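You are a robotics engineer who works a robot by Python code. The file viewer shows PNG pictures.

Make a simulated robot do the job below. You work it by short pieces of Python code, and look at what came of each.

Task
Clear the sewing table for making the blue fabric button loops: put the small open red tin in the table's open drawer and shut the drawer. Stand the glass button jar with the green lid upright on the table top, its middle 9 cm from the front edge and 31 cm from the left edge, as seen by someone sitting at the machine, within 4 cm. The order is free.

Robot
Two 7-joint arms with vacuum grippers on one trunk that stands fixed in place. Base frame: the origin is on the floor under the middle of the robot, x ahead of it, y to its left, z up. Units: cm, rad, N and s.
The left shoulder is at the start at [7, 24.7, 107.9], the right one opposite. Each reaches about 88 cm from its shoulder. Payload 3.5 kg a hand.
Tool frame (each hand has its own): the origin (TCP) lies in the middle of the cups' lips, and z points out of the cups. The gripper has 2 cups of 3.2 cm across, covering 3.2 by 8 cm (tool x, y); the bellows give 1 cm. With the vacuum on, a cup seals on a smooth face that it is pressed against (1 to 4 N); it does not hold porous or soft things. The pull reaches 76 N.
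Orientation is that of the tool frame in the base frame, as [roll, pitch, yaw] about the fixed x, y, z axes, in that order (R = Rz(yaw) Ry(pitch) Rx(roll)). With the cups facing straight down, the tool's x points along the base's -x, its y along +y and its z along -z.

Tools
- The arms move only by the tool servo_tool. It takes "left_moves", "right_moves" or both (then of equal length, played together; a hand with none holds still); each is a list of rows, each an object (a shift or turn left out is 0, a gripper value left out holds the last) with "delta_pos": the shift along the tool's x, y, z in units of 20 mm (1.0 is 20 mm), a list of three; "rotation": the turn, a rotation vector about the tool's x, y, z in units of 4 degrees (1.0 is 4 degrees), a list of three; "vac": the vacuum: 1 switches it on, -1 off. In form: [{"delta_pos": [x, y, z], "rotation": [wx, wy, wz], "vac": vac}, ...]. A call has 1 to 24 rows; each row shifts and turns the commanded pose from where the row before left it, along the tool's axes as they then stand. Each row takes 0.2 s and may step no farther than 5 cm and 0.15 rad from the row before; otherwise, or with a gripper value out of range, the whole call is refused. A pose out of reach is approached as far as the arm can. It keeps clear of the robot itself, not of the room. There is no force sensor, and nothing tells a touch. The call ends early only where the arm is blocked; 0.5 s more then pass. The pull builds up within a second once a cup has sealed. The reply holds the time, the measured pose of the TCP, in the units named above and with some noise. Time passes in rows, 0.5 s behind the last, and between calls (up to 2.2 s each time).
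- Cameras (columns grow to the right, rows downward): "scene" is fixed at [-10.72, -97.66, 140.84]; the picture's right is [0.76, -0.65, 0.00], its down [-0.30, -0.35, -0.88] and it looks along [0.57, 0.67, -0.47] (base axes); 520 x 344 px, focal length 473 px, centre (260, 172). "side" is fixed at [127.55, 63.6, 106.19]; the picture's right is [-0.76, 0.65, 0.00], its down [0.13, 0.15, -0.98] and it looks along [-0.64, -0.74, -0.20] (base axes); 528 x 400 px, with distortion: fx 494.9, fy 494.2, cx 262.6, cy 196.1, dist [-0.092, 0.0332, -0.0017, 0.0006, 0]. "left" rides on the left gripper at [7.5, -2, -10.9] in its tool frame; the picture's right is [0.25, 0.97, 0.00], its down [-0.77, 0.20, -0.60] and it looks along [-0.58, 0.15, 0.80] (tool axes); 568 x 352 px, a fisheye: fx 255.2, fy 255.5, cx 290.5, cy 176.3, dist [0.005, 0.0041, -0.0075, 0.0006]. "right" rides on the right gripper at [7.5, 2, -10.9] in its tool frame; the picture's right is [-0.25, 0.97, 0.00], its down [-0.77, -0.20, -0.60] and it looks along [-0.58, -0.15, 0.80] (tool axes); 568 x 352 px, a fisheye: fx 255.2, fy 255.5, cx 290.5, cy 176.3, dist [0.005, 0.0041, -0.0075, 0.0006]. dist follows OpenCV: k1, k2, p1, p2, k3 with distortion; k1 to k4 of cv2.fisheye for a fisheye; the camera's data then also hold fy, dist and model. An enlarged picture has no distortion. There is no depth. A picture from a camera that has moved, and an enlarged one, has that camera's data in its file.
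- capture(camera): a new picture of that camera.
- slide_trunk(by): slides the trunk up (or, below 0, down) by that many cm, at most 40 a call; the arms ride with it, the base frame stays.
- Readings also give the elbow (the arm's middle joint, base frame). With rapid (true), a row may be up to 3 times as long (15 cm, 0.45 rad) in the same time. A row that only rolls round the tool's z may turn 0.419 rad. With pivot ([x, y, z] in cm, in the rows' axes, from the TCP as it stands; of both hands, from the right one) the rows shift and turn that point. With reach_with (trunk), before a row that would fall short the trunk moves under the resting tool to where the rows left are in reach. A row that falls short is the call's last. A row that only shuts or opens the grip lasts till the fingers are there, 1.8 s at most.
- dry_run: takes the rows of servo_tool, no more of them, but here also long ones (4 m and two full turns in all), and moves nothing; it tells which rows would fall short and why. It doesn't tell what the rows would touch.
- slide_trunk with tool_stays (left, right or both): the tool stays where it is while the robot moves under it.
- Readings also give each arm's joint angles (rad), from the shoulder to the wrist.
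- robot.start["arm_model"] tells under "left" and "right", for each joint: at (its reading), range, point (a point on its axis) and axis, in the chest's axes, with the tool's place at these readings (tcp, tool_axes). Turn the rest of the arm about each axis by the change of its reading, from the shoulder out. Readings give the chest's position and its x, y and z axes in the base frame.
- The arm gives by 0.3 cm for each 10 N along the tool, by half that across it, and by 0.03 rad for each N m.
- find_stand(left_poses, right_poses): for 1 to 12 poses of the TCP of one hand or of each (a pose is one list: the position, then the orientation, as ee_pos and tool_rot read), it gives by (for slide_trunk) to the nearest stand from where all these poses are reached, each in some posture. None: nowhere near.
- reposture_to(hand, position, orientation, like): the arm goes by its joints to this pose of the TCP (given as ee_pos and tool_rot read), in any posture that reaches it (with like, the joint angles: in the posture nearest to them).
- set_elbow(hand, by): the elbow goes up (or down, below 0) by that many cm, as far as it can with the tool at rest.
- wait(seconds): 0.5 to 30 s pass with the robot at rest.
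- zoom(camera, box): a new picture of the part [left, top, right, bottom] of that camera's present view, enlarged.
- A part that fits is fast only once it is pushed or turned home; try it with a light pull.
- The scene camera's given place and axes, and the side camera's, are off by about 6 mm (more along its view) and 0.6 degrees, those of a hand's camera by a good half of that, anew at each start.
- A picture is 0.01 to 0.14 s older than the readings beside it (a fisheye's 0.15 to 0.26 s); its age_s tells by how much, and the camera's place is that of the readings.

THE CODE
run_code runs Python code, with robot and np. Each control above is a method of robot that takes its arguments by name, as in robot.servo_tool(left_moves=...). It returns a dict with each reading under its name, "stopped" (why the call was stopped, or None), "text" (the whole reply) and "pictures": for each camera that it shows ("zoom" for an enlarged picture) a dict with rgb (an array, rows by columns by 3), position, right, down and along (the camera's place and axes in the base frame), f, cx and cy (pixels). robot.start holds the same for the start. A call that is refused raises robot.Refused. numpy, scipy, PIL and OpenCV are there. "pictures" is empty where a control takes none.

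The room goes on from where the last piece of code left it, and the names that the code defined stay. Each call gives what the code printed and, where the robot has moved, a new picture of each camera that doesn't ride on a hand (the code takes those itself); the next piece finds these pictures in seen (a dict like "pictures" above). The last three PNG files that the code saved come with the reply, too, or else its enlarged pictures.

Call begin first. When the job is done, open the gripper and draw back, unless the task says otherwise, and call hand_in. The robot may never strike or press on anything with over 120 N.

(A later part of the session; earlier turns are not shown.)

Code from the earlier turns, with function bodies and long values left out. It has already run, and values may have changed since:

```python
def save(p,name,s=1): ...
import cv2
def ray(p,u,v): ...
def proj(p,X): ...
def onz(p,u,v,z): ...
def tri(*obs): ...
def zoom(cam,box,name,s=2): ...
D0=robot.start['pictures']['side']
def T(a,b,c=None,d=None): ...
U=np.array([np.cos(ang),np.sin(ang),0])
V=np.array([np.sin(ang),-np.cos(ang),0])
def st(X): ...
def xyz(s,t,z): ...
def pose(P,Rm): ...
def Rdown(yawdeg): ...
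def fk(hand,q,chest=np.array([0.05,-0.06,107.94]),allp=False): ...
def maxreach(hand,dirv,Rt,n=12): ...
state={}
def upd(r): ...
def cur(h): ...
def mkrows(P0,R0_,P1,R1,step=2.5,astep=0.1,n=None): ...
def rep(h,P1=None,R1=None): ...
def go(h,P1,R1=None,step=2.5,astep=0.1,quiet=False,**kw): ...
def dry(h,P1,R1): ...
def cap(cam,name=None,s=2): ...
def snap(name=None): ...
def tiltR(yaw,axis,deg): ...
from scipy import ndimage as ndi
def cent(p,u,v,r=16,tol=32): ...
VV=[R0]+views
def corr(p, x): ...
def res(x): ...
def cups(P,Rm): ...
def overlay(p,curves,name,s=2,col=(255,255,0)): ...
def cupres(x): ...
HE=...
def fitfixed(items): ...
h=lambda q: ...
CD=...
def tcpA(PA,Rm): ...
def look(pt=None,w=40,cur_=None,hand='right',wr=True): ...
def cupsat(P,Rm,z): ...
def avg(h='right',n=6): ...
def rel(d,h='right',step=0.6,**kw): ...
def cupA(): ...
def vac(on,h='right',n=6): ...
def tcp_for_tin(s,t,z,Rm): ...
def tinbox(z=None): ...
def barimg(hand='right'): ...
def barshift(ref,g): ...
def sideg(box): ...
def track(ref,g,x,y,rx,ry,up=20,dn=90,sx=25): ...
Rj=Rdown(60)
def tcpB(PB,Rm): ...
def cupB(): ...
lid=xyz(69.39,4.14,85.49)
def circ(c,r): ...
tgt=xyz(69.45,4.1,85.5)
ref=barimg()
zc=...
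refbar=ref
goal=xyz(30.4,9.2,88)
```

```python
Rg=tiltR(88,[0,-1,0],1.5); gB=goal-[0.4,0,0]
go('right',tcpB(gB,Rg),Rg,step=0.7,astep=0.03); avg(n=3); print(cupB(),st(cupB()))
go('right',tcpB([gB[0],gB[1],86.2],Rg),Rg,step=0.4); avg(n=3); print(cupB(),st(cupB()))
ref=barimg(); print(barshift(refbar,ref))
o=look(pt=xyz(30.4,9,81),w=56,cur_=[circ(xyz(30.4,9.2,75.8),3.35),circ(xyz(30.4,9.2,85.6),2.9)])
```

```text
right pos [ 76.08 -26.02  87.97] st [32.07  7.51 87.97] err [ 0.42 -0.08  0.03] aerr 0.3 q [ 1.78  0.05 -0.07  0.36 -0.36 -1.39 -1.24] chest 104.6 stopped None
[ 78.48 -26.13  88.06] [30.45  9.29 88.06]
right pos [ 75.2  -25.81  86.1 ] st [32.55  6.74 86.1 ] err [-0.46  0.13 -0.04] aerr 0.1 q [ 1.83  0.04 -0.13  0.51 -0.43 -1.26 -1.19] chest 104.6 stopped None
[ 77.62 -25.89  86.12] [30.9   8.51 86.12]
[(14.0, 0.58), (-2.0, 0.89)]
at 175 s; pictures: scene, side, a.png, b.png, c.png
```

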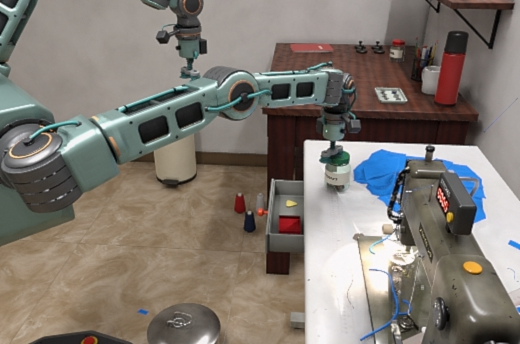

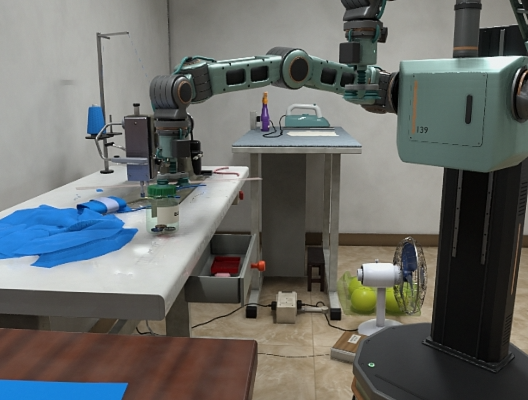

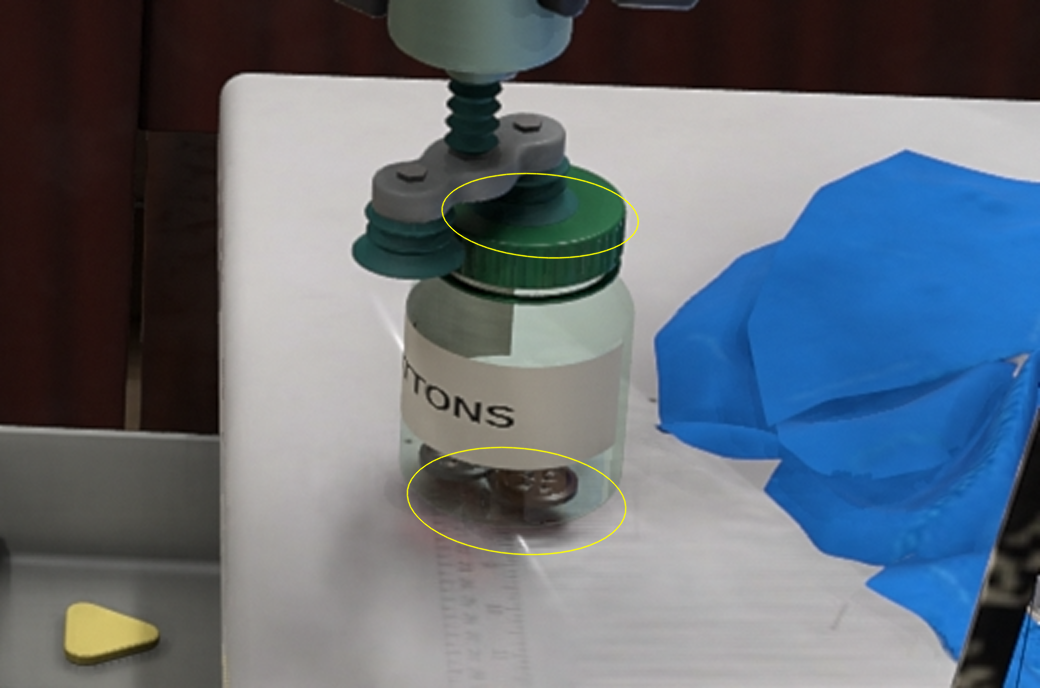

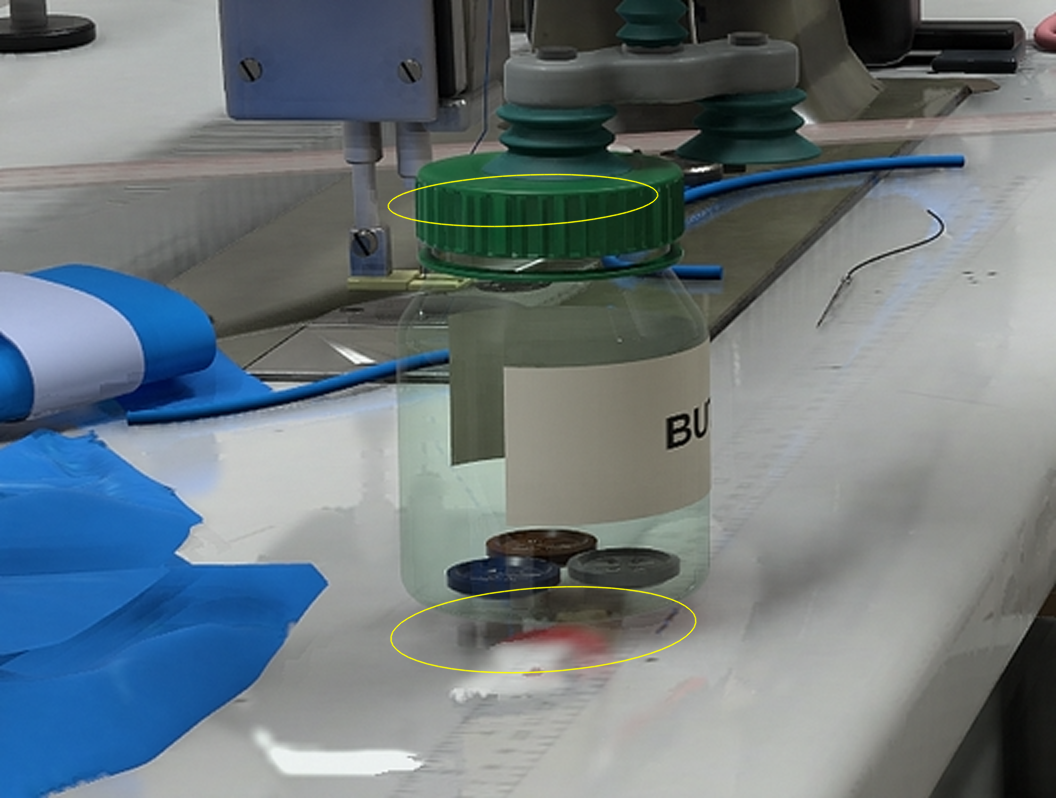

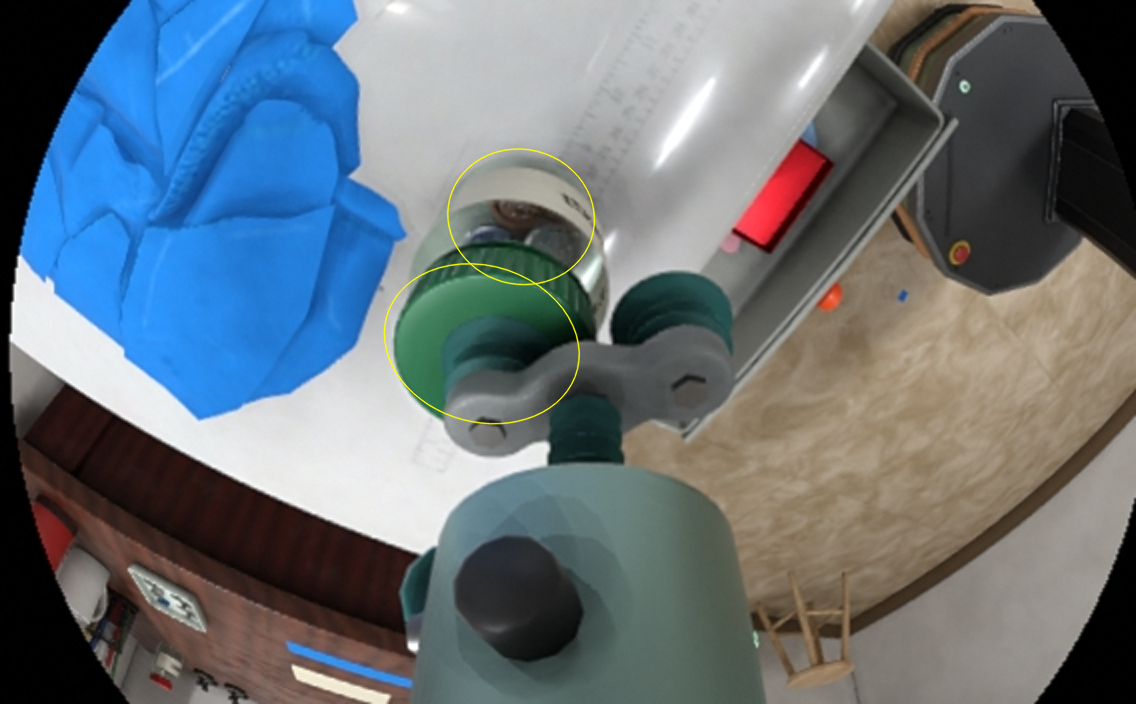

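```python
Rg=tiltR(88,[0,-1,0],0.4)
go('right',tcpB(cupB()+[0.25,0,0],Rg),Rg,step=0.2,astep=0.008); avg(n=3)
ref=barimg(); zc=cupB()[2]
for i in range(5):
    rel([0,0,-0.22],step=0.15,quiet=True); zc-=0.22; avg(n=2); s=barshift(ref,barimg()); print(round(zc,2),cupB(),s)
    if s[0][0]>=2.5 and s[0][1]>0.8: break
o=look(pt=xyz(30.4,9,81),w=56)
```

```text
right pos [ 75.58 -25.86  86.41] st [32.31  7.04 86.41] err [ 0.11 -0.05  0.31] aerr 0.6 q [ 1.8   0.04 -0.12  0.45 -0.4  -1.32 -1.21] chest 104.6 stopped None
86.2 [ 78.03 -25.85  86.  ] [(-0.25, 0.99), (0.0, 0.94)]
85.98 [ 78.09 -26.05  85.75] [(0.0, 0.99), (-0.25, 0.94)]
85.76 [ 78.08 -25.77  85.73] [(0.25, 0.99), (0.25, 0.91)]
85.54 [ 78.05 -25.92  85.76] [(1.0, 0.99), (1.0, 0.92)]
85.32 [ 78.06 -26.03  85.57] [(2.0, 0.99), (2.0, 0.94)]
at 186 s; pictures: scene, side, a.png, b.png, c.png
```

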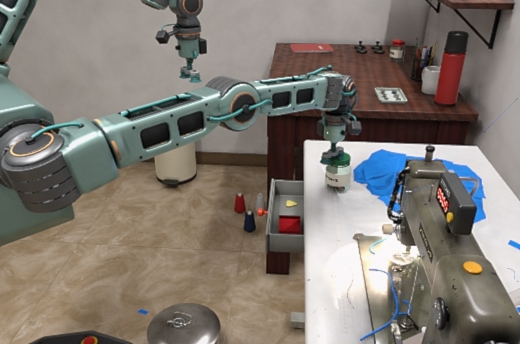

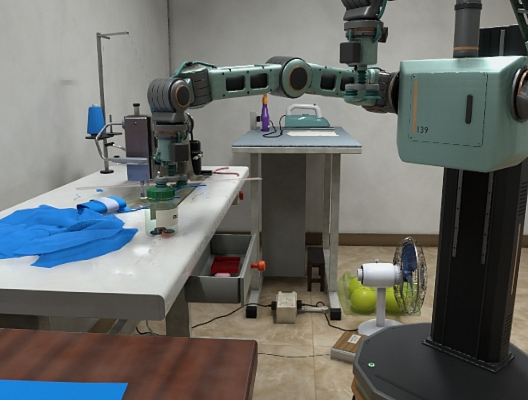

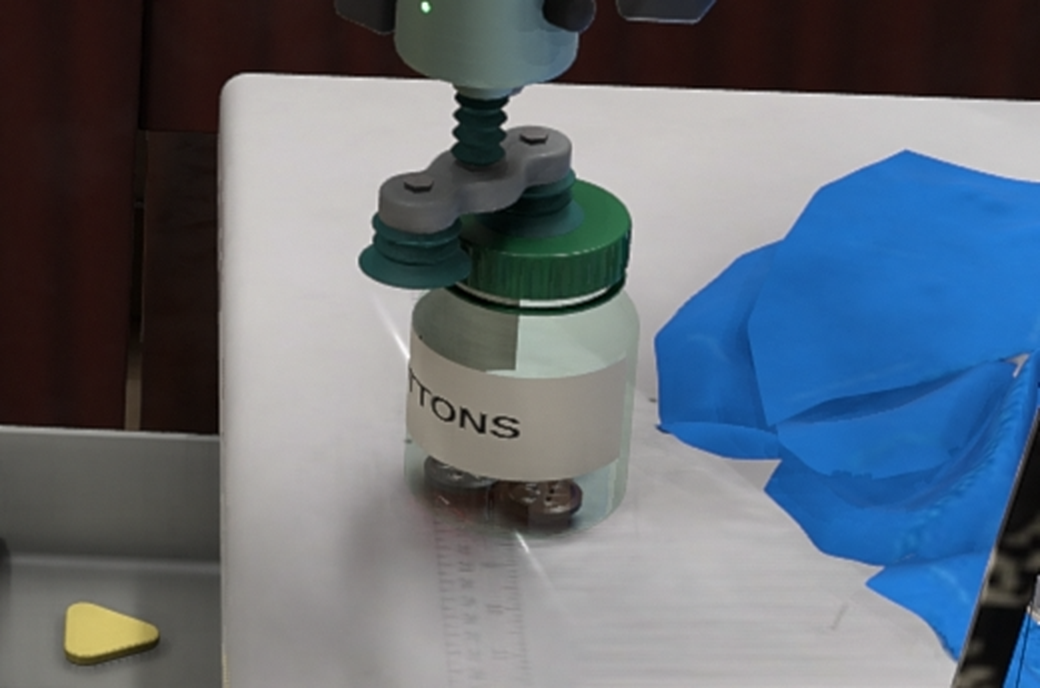

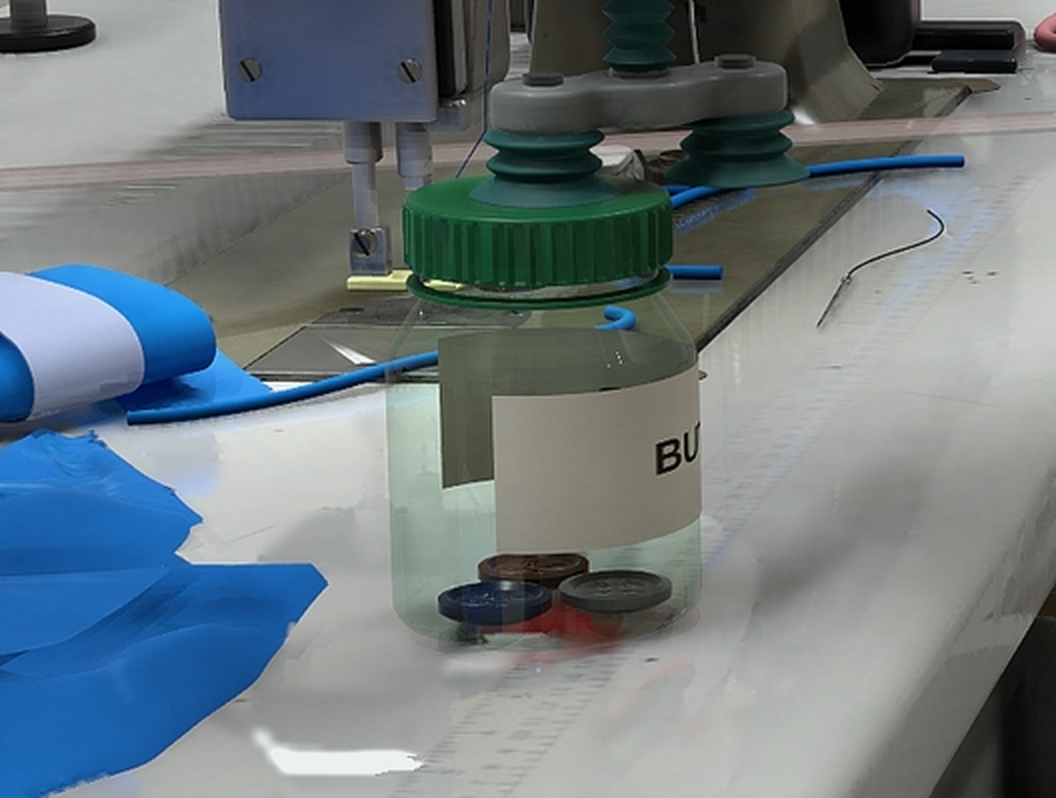

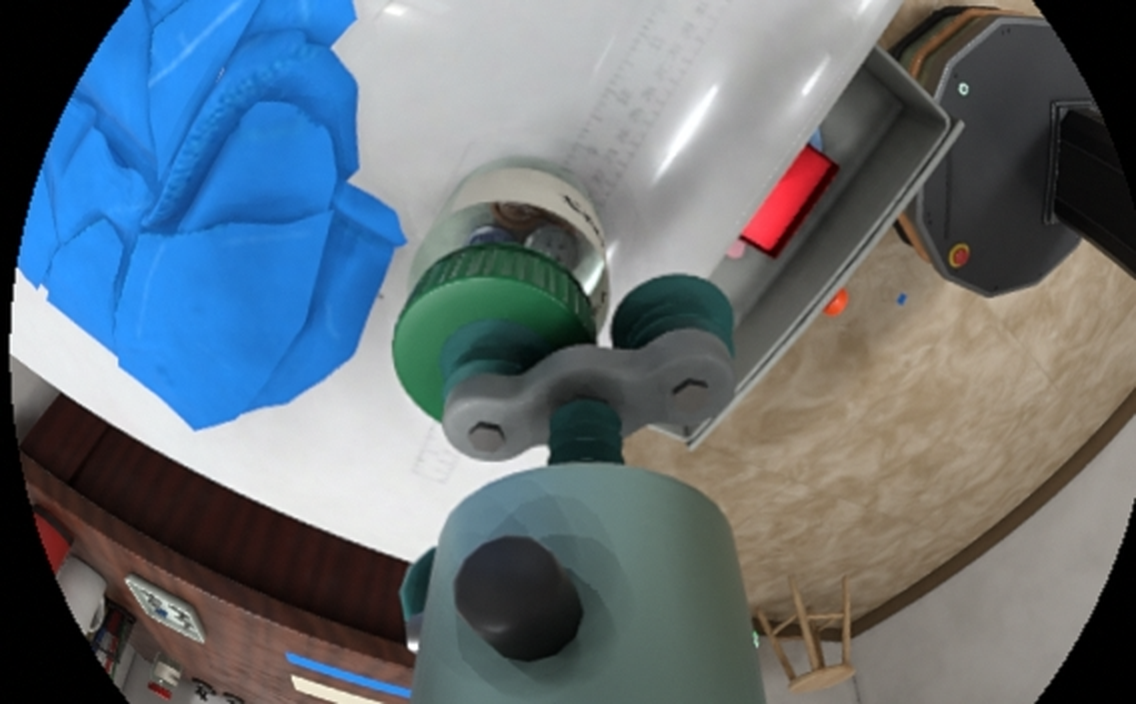

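```python
vac(False,n=9)
rel([0,0,1.5],step=0.25)
rel([-1,0,3],step=0.7)
go('right',xyz(40,-6,95),Rdown(88),step=1.5)
o=look(pt=xyz(30.4,9,81),w=56,cur_=[circ(xyz(30.4,9.2,75.8),3.35),circ(xyz(30.4,9.2,85.6),2.9)])
def Rpush(xdir):
    z=V; x=np.array(xdir,float); x=x-z*(x@z); x/=np.linalg.norm(x); return np.c_[x,np.cross(z,x),z]
for hand in('left','right'):
    for nm,xd in (('camdown',[0,0,-1]),('camup',[0,0,1])):
        for s in (26,39.5):
            print(hand,nm,s,robot.find_stand(**{hand+'_poses':[pose(xyz(s,t,68.3),Rpush(xd)) for t in(-15,-9,3)]})['text'])
```

```text
right pos [ 75.49 -25.86  86.72] st [32.38  6.98 86.72] err [ 0.14 -0.01  0.  ] aerr 0.1 q [ 1.8   0.04 -0.11  0.44 -0.41 -1.33 -1.2 ] chest 104.75 stopped None
right pos [ 74.57 -25.83  89.52] st [33.    6.31 89.52] err [ 0.08  0.03 -0.2 ] aerr 0.1 q [ 1.9   0.03 -0.14  0.56 -0.46 -1.3  -1.16] chest 104.75 stopped None
right pos [ 60.96 -22.16  95.11] st [40.01 -5.92 95.11] err [ 0.04 -0.06  0.11] aerr 0.1 q [ 2.42 -0.21 -0.33  1.46 -0.63 -0.91 -1.12] chest 104.75 stopped None
solution.py:74: UserWarning: Gimbal lock detected. Setting third angle to zero since it is not possible to uniquely determine all angles.
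left camdown 26 by: -30.0
left camdown 39.5 by: -30.0
left camup 26 by: -30.0
left camup 39.5 by: -30.0
right camdown 26 by: None
right camdown 39.5 by: None
right camup 26 by: None
right camup 39.5 by: None
at 195 s; pictures: scene, side, a.png, b.png, c.png
```

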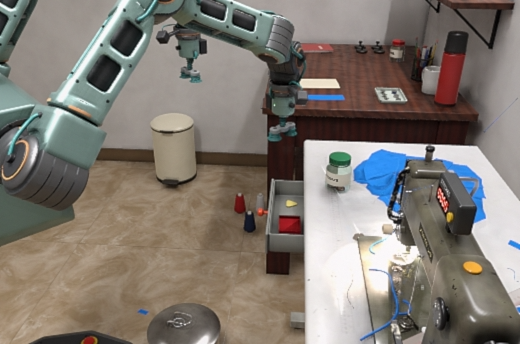

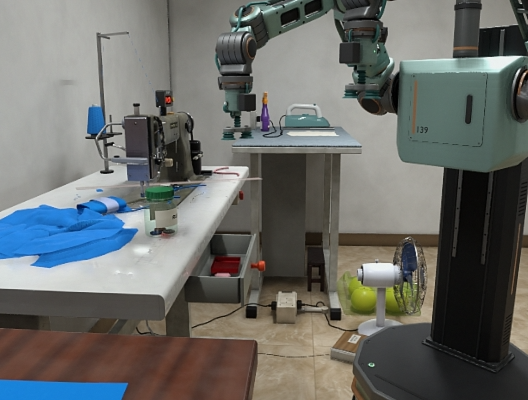

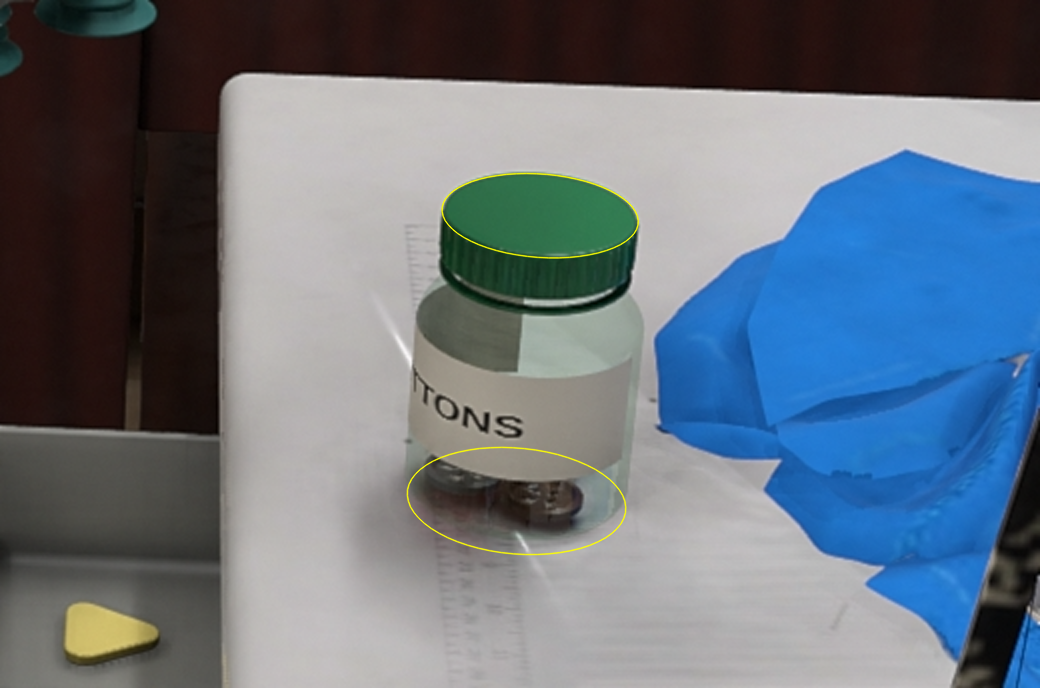

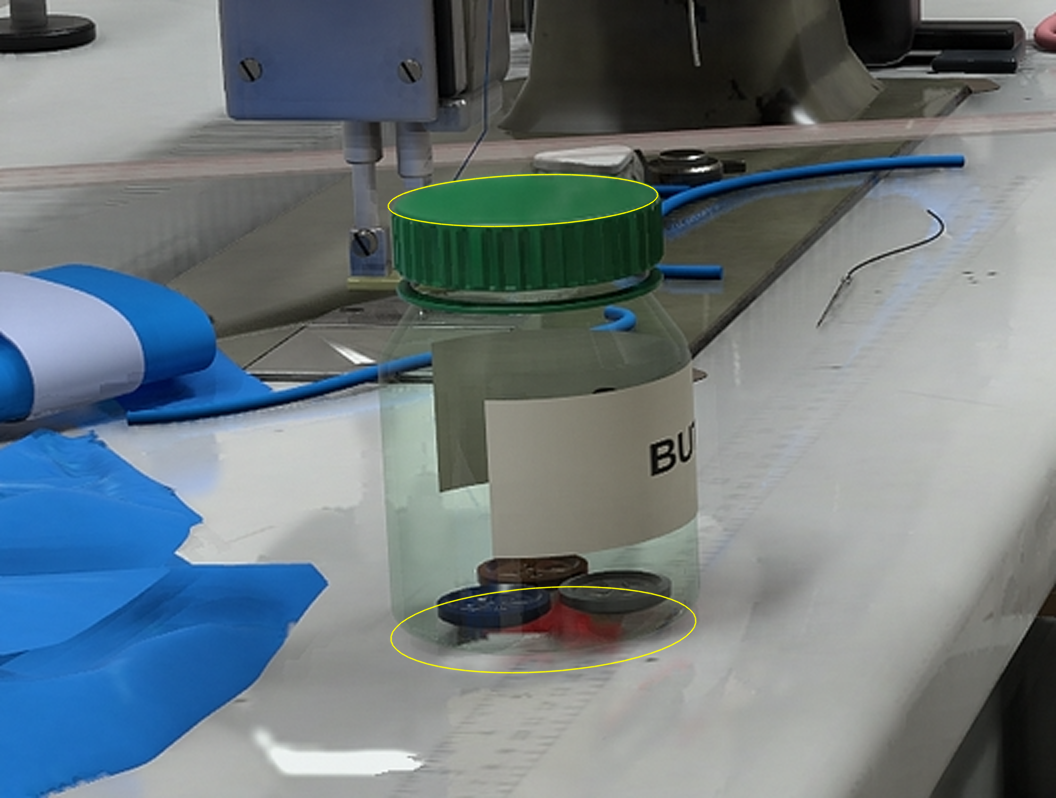

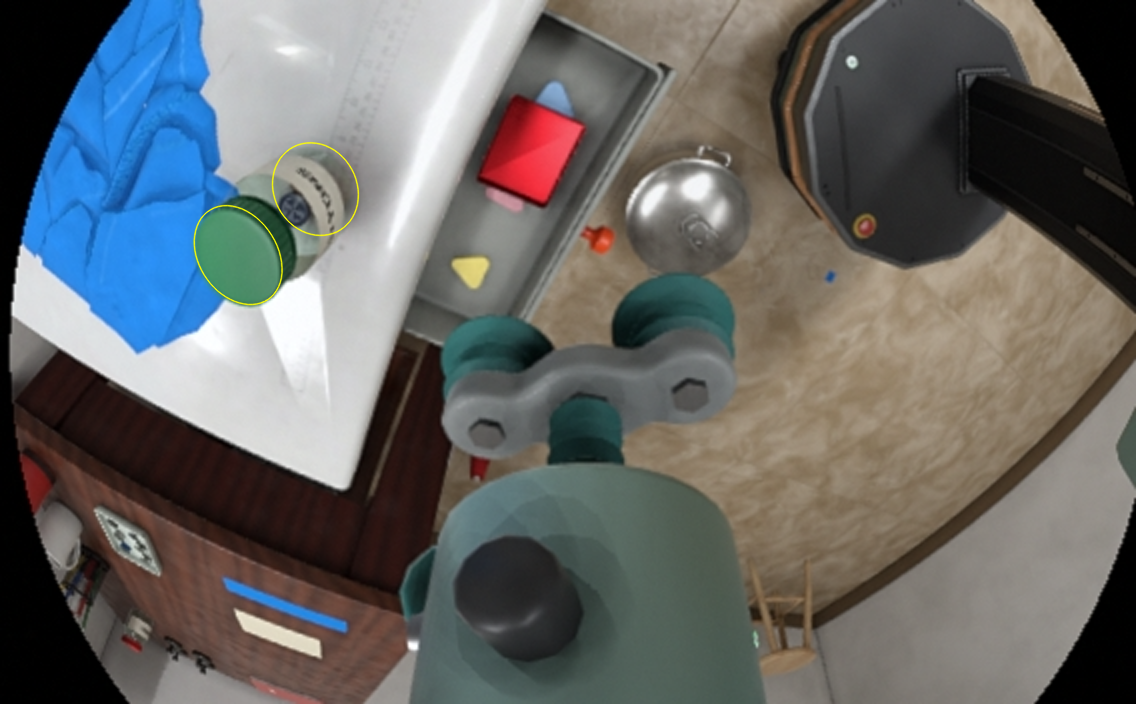

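```python
print('fan top',tri((corr(D0,CD),409,238),(corr(VV[4],HE),955/2,490/2)))
go('right',[44,-30,118],Rdown(30),step=2.5)
upd(robot.slide_trunk(by=-15)); rep('right'); rep('left')
print(robot.find_stand(left_poses=[pose(xyz(39.5,t,68.3),Rpush([0,0,-1])) for t in(-17,-9,4)])['text'])
go('left',xyz(36,-26,84),Rdown(-45),step=2)
cap('left','a.png')
```

```text
fan top (array([-57.32, -53.03,  40.59]), [1.01, 1.01])
right pos [ 43.9  -30.08 117.92] st [ 57.66 -12.42 117.92] err [-0.1  -0.08 -0.08] aerr 0.2 q [ 2.96 -0.19 -0.6   1.66 -1.12 -1.28  0.  ] chest 104.9 stopped None
right pos [ 43.89 -30.12 103.06] st [ 57.7  -12.4  103.06] q [ 2.96 -0.19 -0.61  1.66 -1.13 -1.28  0.01] chest 89.97 stopped None
left pos [53.82  5.47 89.02] st [ 25.48 -30.49  89.02] q [ 2.63 -0.08  0.55  1.53  0.43 -1.09  0.14] chest 89.97 stopped None
by: -20.0
left pos [49.59 -5.18 83.97] st [ 36.01 -25.96  83.97] err [ 0.02 -0.03 -0.03] aerr 0.1 q [ 2.62 -0.28  0.62  1.55  0.19 -1.   -0.28] chest 89.97 stopped None
at 203 s; pictures: scene, side, a.png
```

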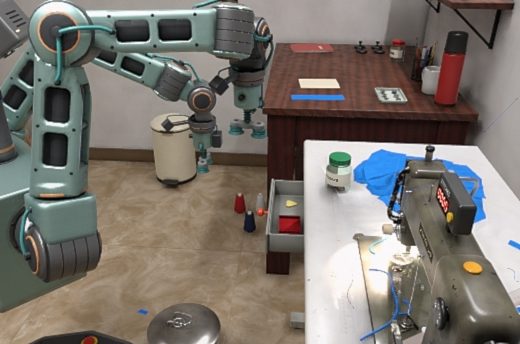

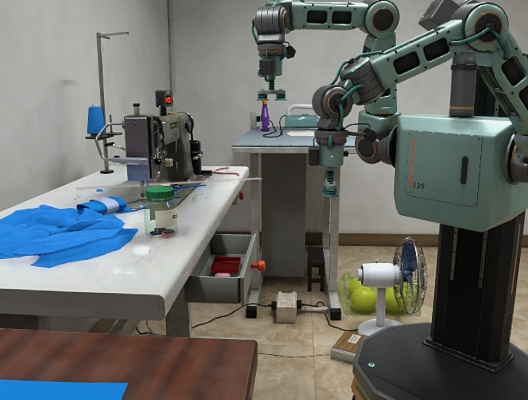

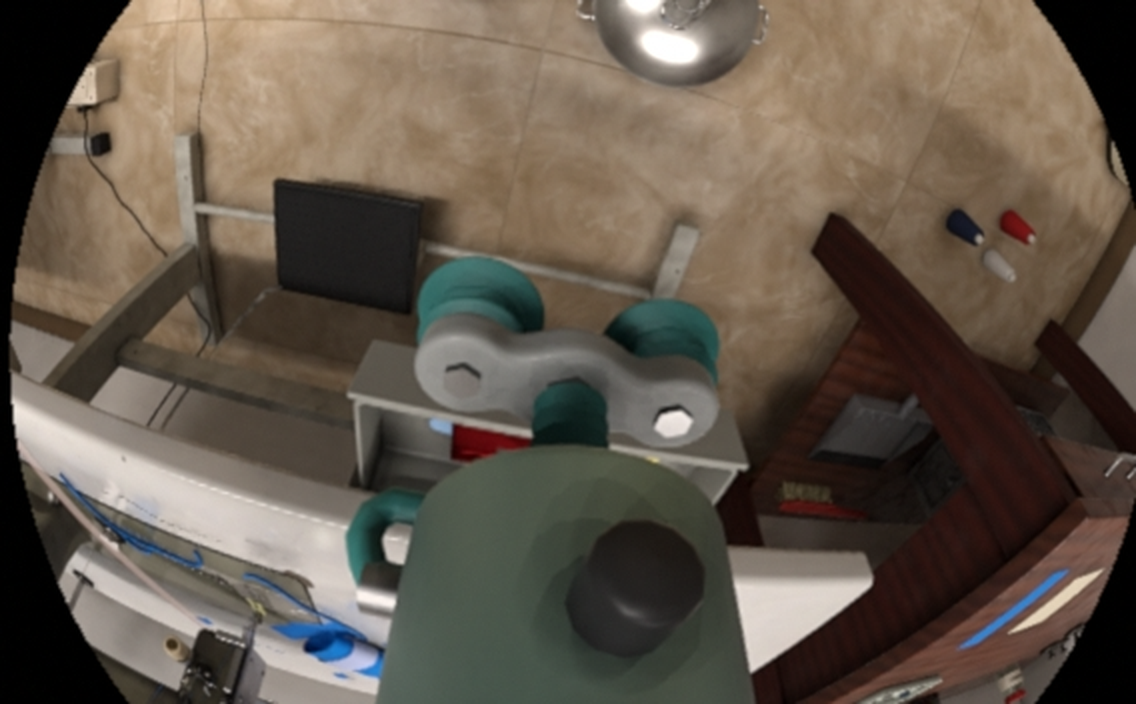

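```python
upd(robot.slide_trunk(by=-13)); rep('right'); rep('left')
Rq=Rpush([0,0,-1])
P0,R0_=cur('left'); P1=xyz(39.3,-17,68.2)
rows=mkrows(P0,R0_,P1,Rq,4,0.14)+mkrows(P1,Rq,xyz(39.3,4,68.2),Rq,3)
print(len(rows),robot.dry_run(left_moves=rows)['text'])
```

```text
right pos [ 43.79 -30.    90.03] st [ 57.69 -12.55  90.03] q [ 2.96 -0.19 -0.61  1.65 -1.14 -1.28  0.02] chest 76.95 stopped None
left pos [49.64 -4.95 70.99] st [ 35.81 -26.09  70.99] q [ 2.62 -0.27  0.63  1.55  0.2  -1.   -0.28] chest 76.95 stopped None
20 every row is in reach
at 205 s; pictures: scene, side
```

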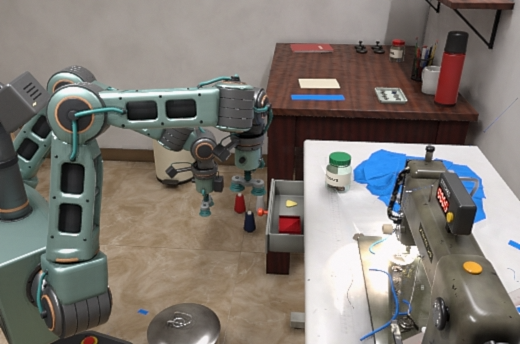

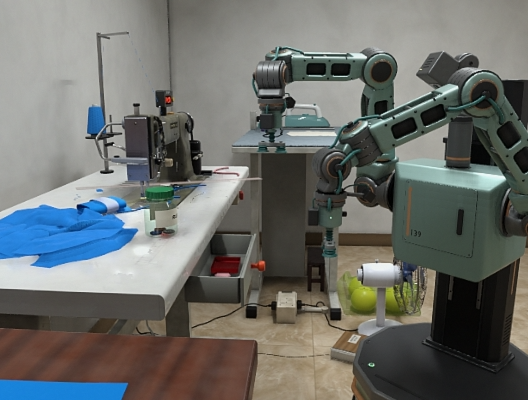

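```python
go('left',P1,Rq,step=2,astep=0.08); avg('left',3); P,Rm=cur('left'); print(Rm[:,2],Rm[:,0],state['left_elbow'])
o=look(pt=xyz(36,-8,69),w=70,hand='left',cur_=cups(xyz(39.3,-9.3,68.2),Rq))
```

```text
left pos [ 53.48 -13.96  68.11] st [ 39.48 -17.01  68.11] err [-0.14 -0.12 -0.09] aerr 0.2 q [ 2.21 -0.23  0.46  1.98 -0.8   1.12 -1.  ] chest 76.93 stopped None
[ 0.71 -0.71  0.  ] [ 0.  0. -1.] [36.37, 15.26, 95.11]
at 211 s; pictures: scene, side, a.png, b.png, c.png
```

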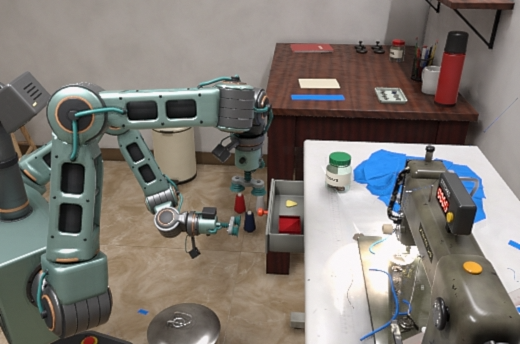

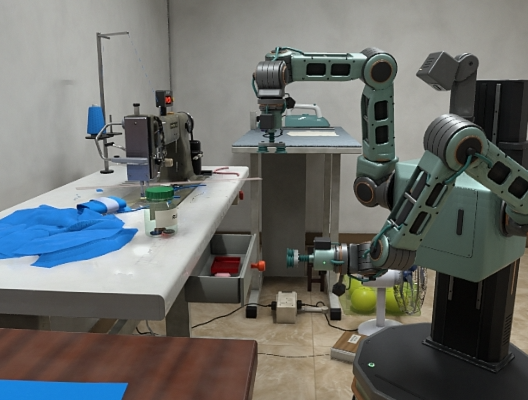

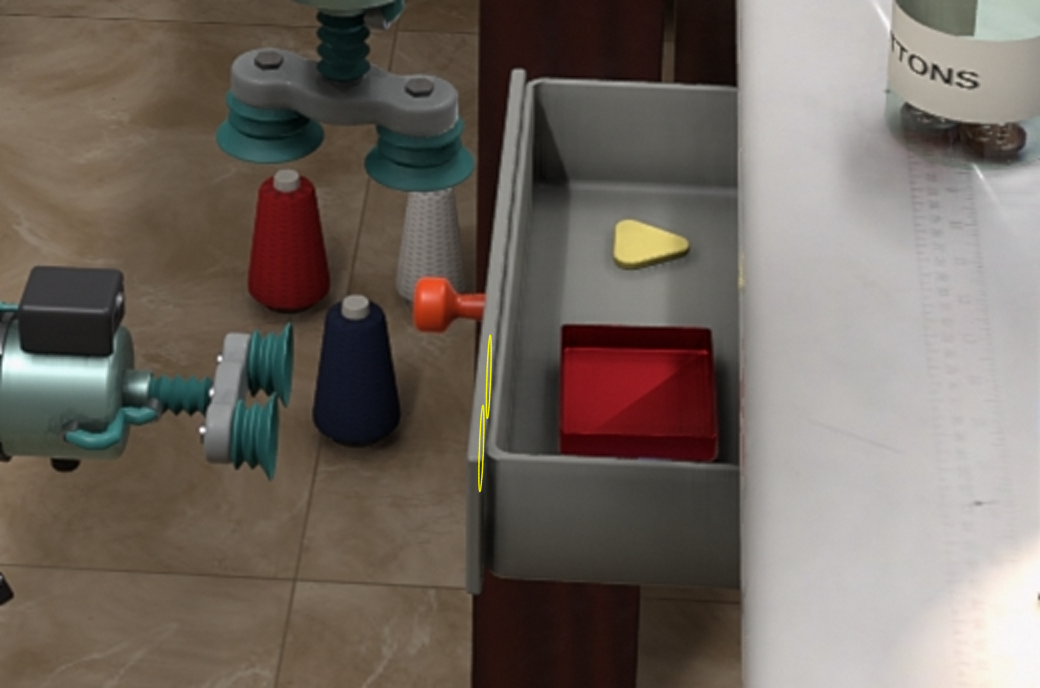

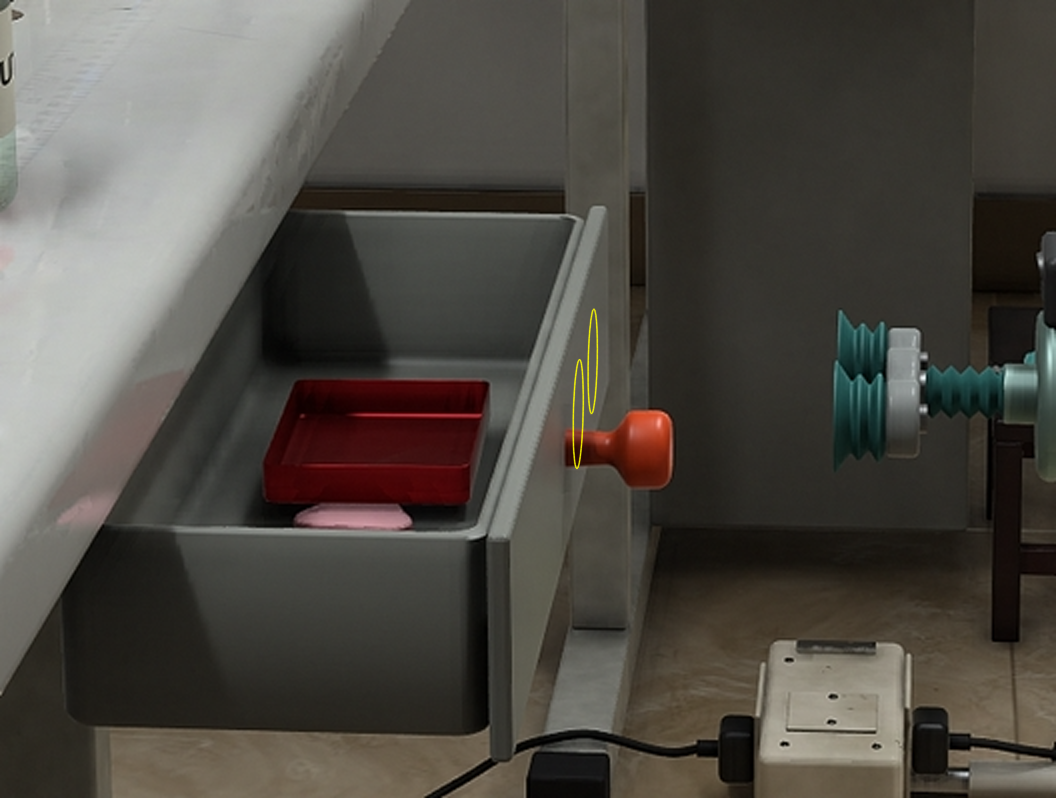

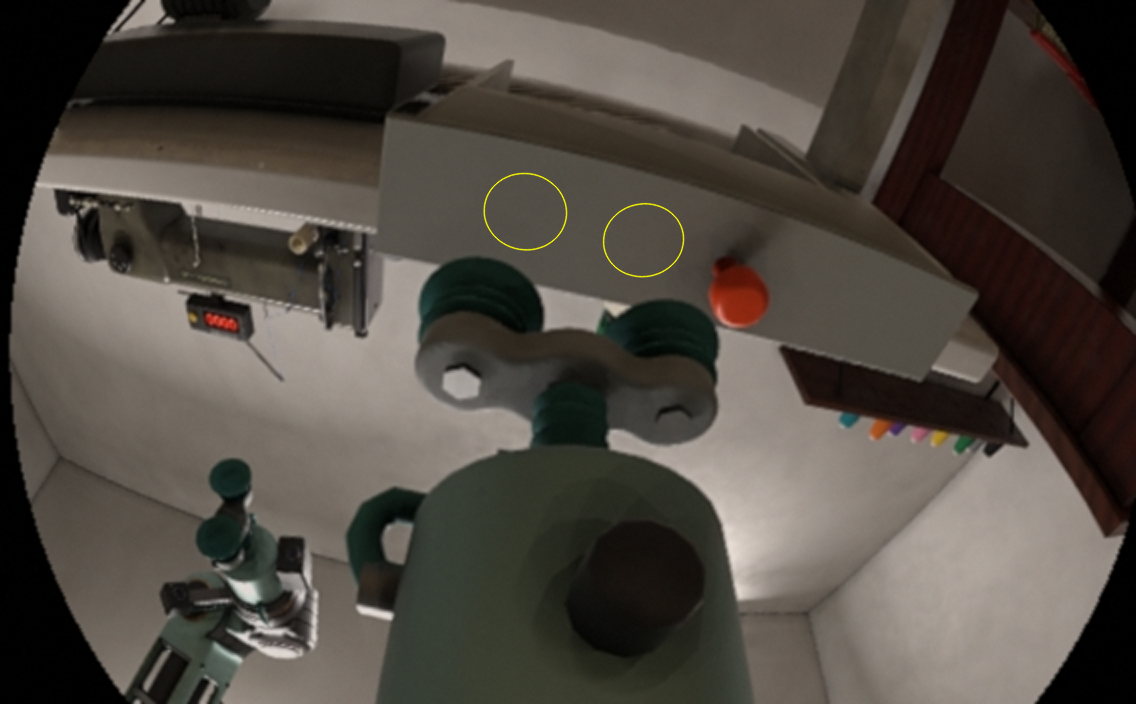

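```python
go('left',xyz(39.3,-10.3,68.1),Rq,step=1.0); avg('left',3)
def lshift(ref,g):
    out=[]
    for (u,v) in ((231,190),(336,210)):
        x=(u-200)*4; y=(v-140)*4; t=ref[y-50:y+60,x-70:x+70]
        w=g[y-70:y+125,x-100:x+100]; m=cv2.matchTemplate(w,t,cv2.TM_CCOEFF_NORMED); _,mx,_,l=cv2.minMaxLoc(m)
        out.append(((l[1]-20)/4,round(mx,2)))
    return out
def limg():
    z=robot.capture(camera='left')['pictures']['left']['rgb']
    return cv2.resize(z[140:255,200:385],None,fx=4,fy=4,interpolation=cv2.INTER_CUBIC).astype(np.float32).mean(2)
def knob_t():
    z=corr(robot.zoom(camera='side',box=[180,230,290,310])['pictures']['zoom'],CD); im=z['rgb'].astype(float)
    mk=(im[...,0]>70)&(im[...,0]>2.2*im[...,1])&(im[...,1]>0.12*im[...,0])&(im[...,1]>1.25*im[...,2])
    lab,n=ndi.label(mk)
    if n==0: return None
    k=1+np.argmax(ndi.sum(mk,lab,range(1,n+1))); ys,xs=np.nonzero(lab==k)
    o_,d=ray(z,np.percentile(xs,99.5),ys.mean()); lam=(st(o_)[0]-32.8)/(d@U); return st(o_+lam*d).round(2)
lref=limg(); print(knob_t())
tc_=-10.3
for dt in (1.5,1.5,2,2):
    rel(V*dt,h='left',step=0.25,quiet=True); tc_+=dt; P,_=avg('left',2); s=lshift(lref,limg()); print(tc_,st(P),s,knob_t())
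    if tc_-st(P)[1]>0.6: break
o=look(pt=xyz(36,-4,69),w=70,hand='left')
```

```text
left pos [ 58.21 -18.49  68.25] st [ 39.35 -10.46  68.25] err [-0.15  0.08  0.15] aerr 0.0 q [ 2.12 -0.21  0.61  1.74 -0.47  0.98 -0.83] chest 76.93 stopped None
[ 32.8  -12.29  68.68]
-8.8 [39.36 -8.97 68.16] [(4.0, 1.0), (4.25, 0.95)] [ 32.8  -12.16  68.69]
-7.300000000000001 [39.28 -7.39 68.1 ] [(4.0, 1.0), (4.25, 0.94)] [ 32.8  -10.68  68.68]
-5.300000000000001 [39.37 -5.4  68.12] [(3.75, 1.0), (3.5, 0.86)] [32.8  -8.7  68.69]
-3.3000000000000007 [39.28 -3.43 68.14] [(3.75, 1.0), (3.25, 0.87)] [32.8  -6.76 68.68]
at 226 s; pictures: scene, side, a.png, b.png, c.png
```

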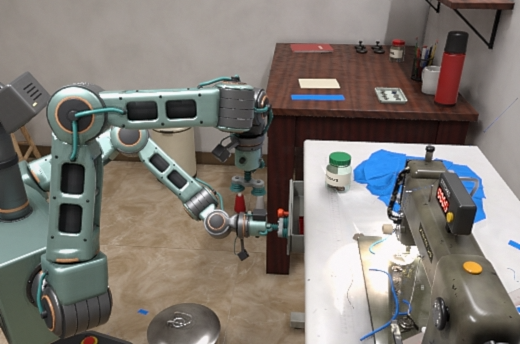

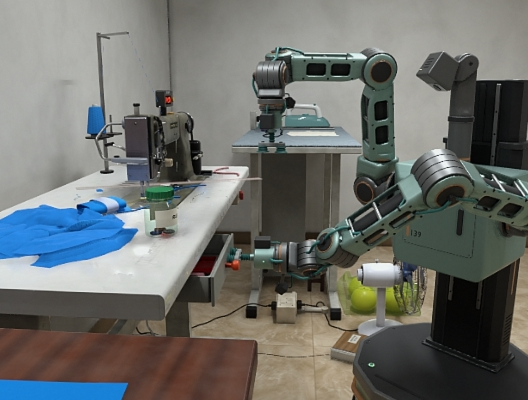

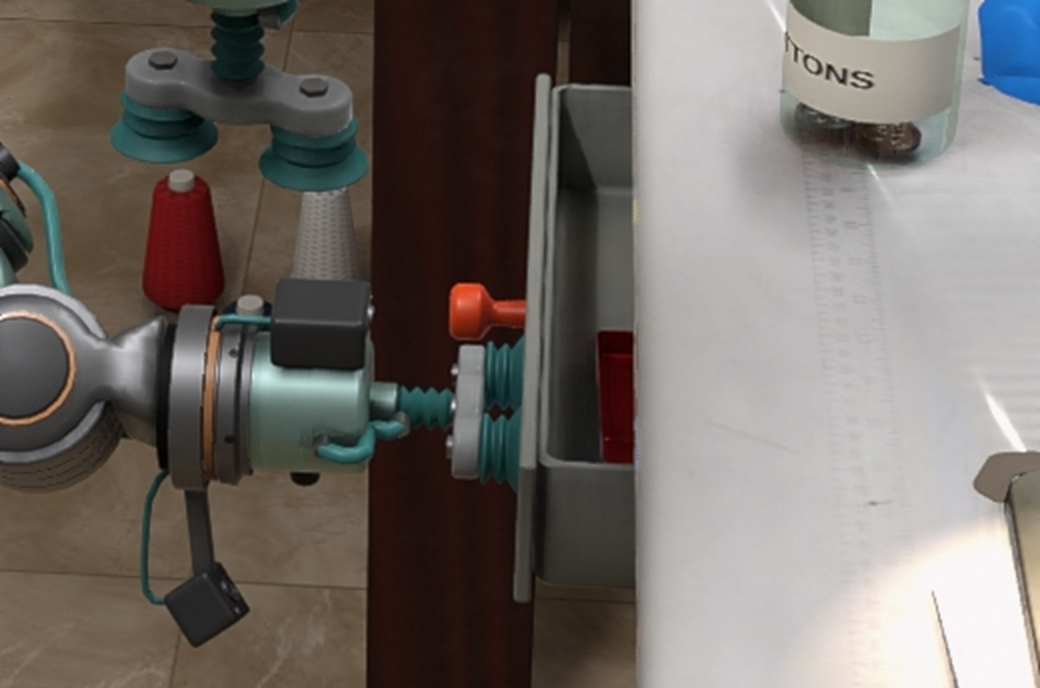

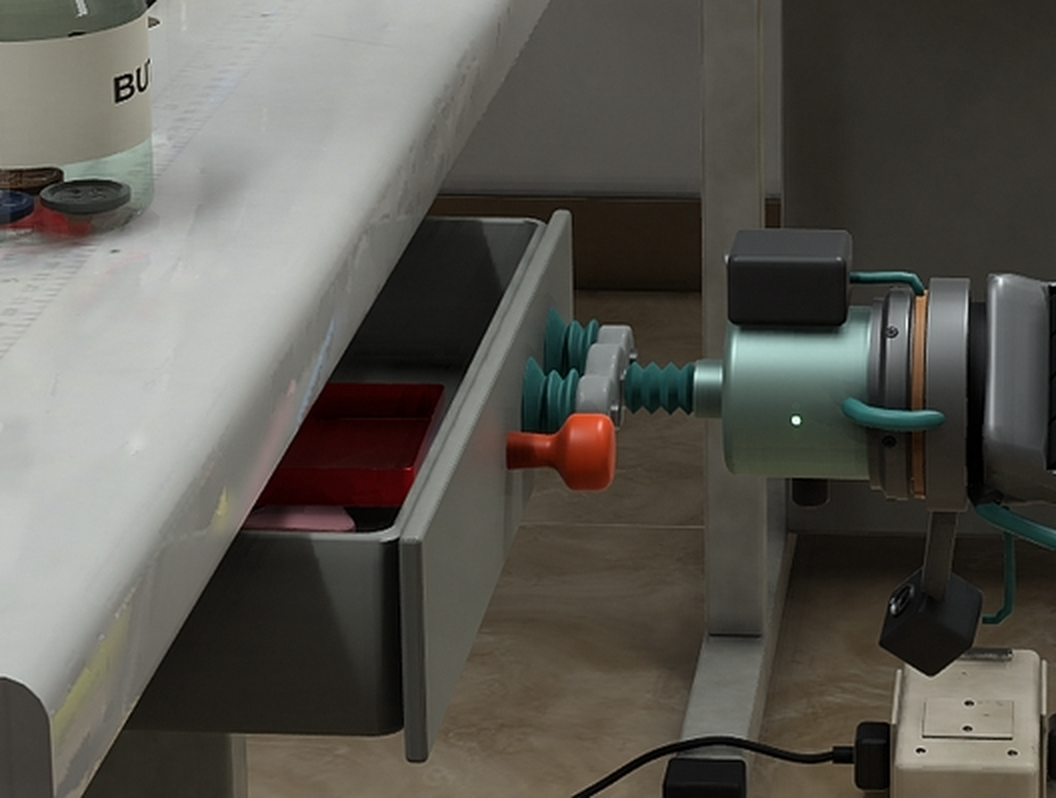

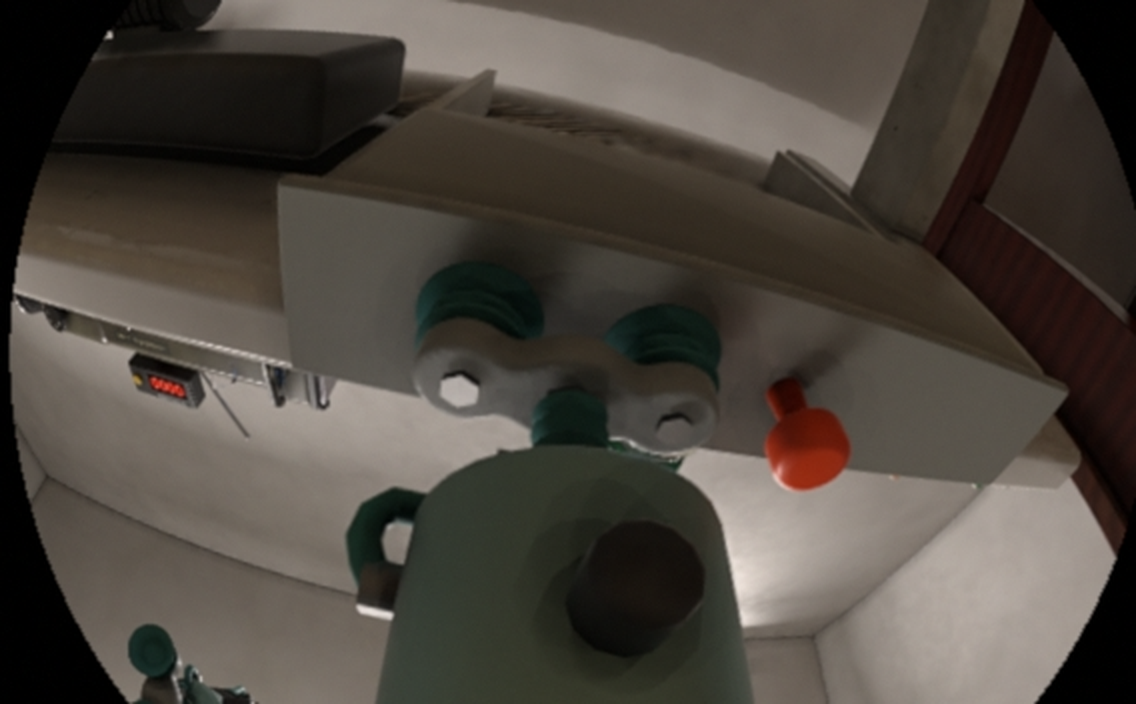

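```python
tc_=st(cur('left')[0])[1]
for i in range(14):
    dt=1.0 if i<2 else 0.6
    rel(V*dt,h='left',step=0.2,quiet=True); tc_+=dt; P,_=avg('left',2); s=lshift(lref,limg()); print(round(tc_,2),st(P),s,knob_t())
    if tc_-st(P)[1]>0.45 or s[0][0]>=6 or tc_>4.4: break
o=look(pt=xyz(36,-2,69),w=70,hand='left')
```

```text
-2.43 [39.54 -2.49 68.14] [(3.5, 0.97), (3.25, 0.9)] [32.8  -5.72 68.67]
-1.43 [39.46 -1.41 68.22] [(3.75, 0.97), (3.5, 0.87)] [32.8  -4.77 68.67]
-0.83 [39.36 -0.77 68.26] [(3.5, 0.98), (3.0, 0.85)] [32.8  -4.14 68.65]
-0.23 [39.36 -0.29 68.25] [(3.75, 0.92), (2.75, 0.69)] [32.8  -3.55 68.66]
0.37 [39.47  0.36 68.22] [(3.0, 0.84), (1.75, 0.6)] [32.8  -2.91 68.61]
0.97 [39.35  0.93 68.23] [(10.5, 0.84), (-1.25, 0.54)] [32.8  -2.91 68.62]
at 240 s; pictures: scene, side, a.png, b.png, c.png
```

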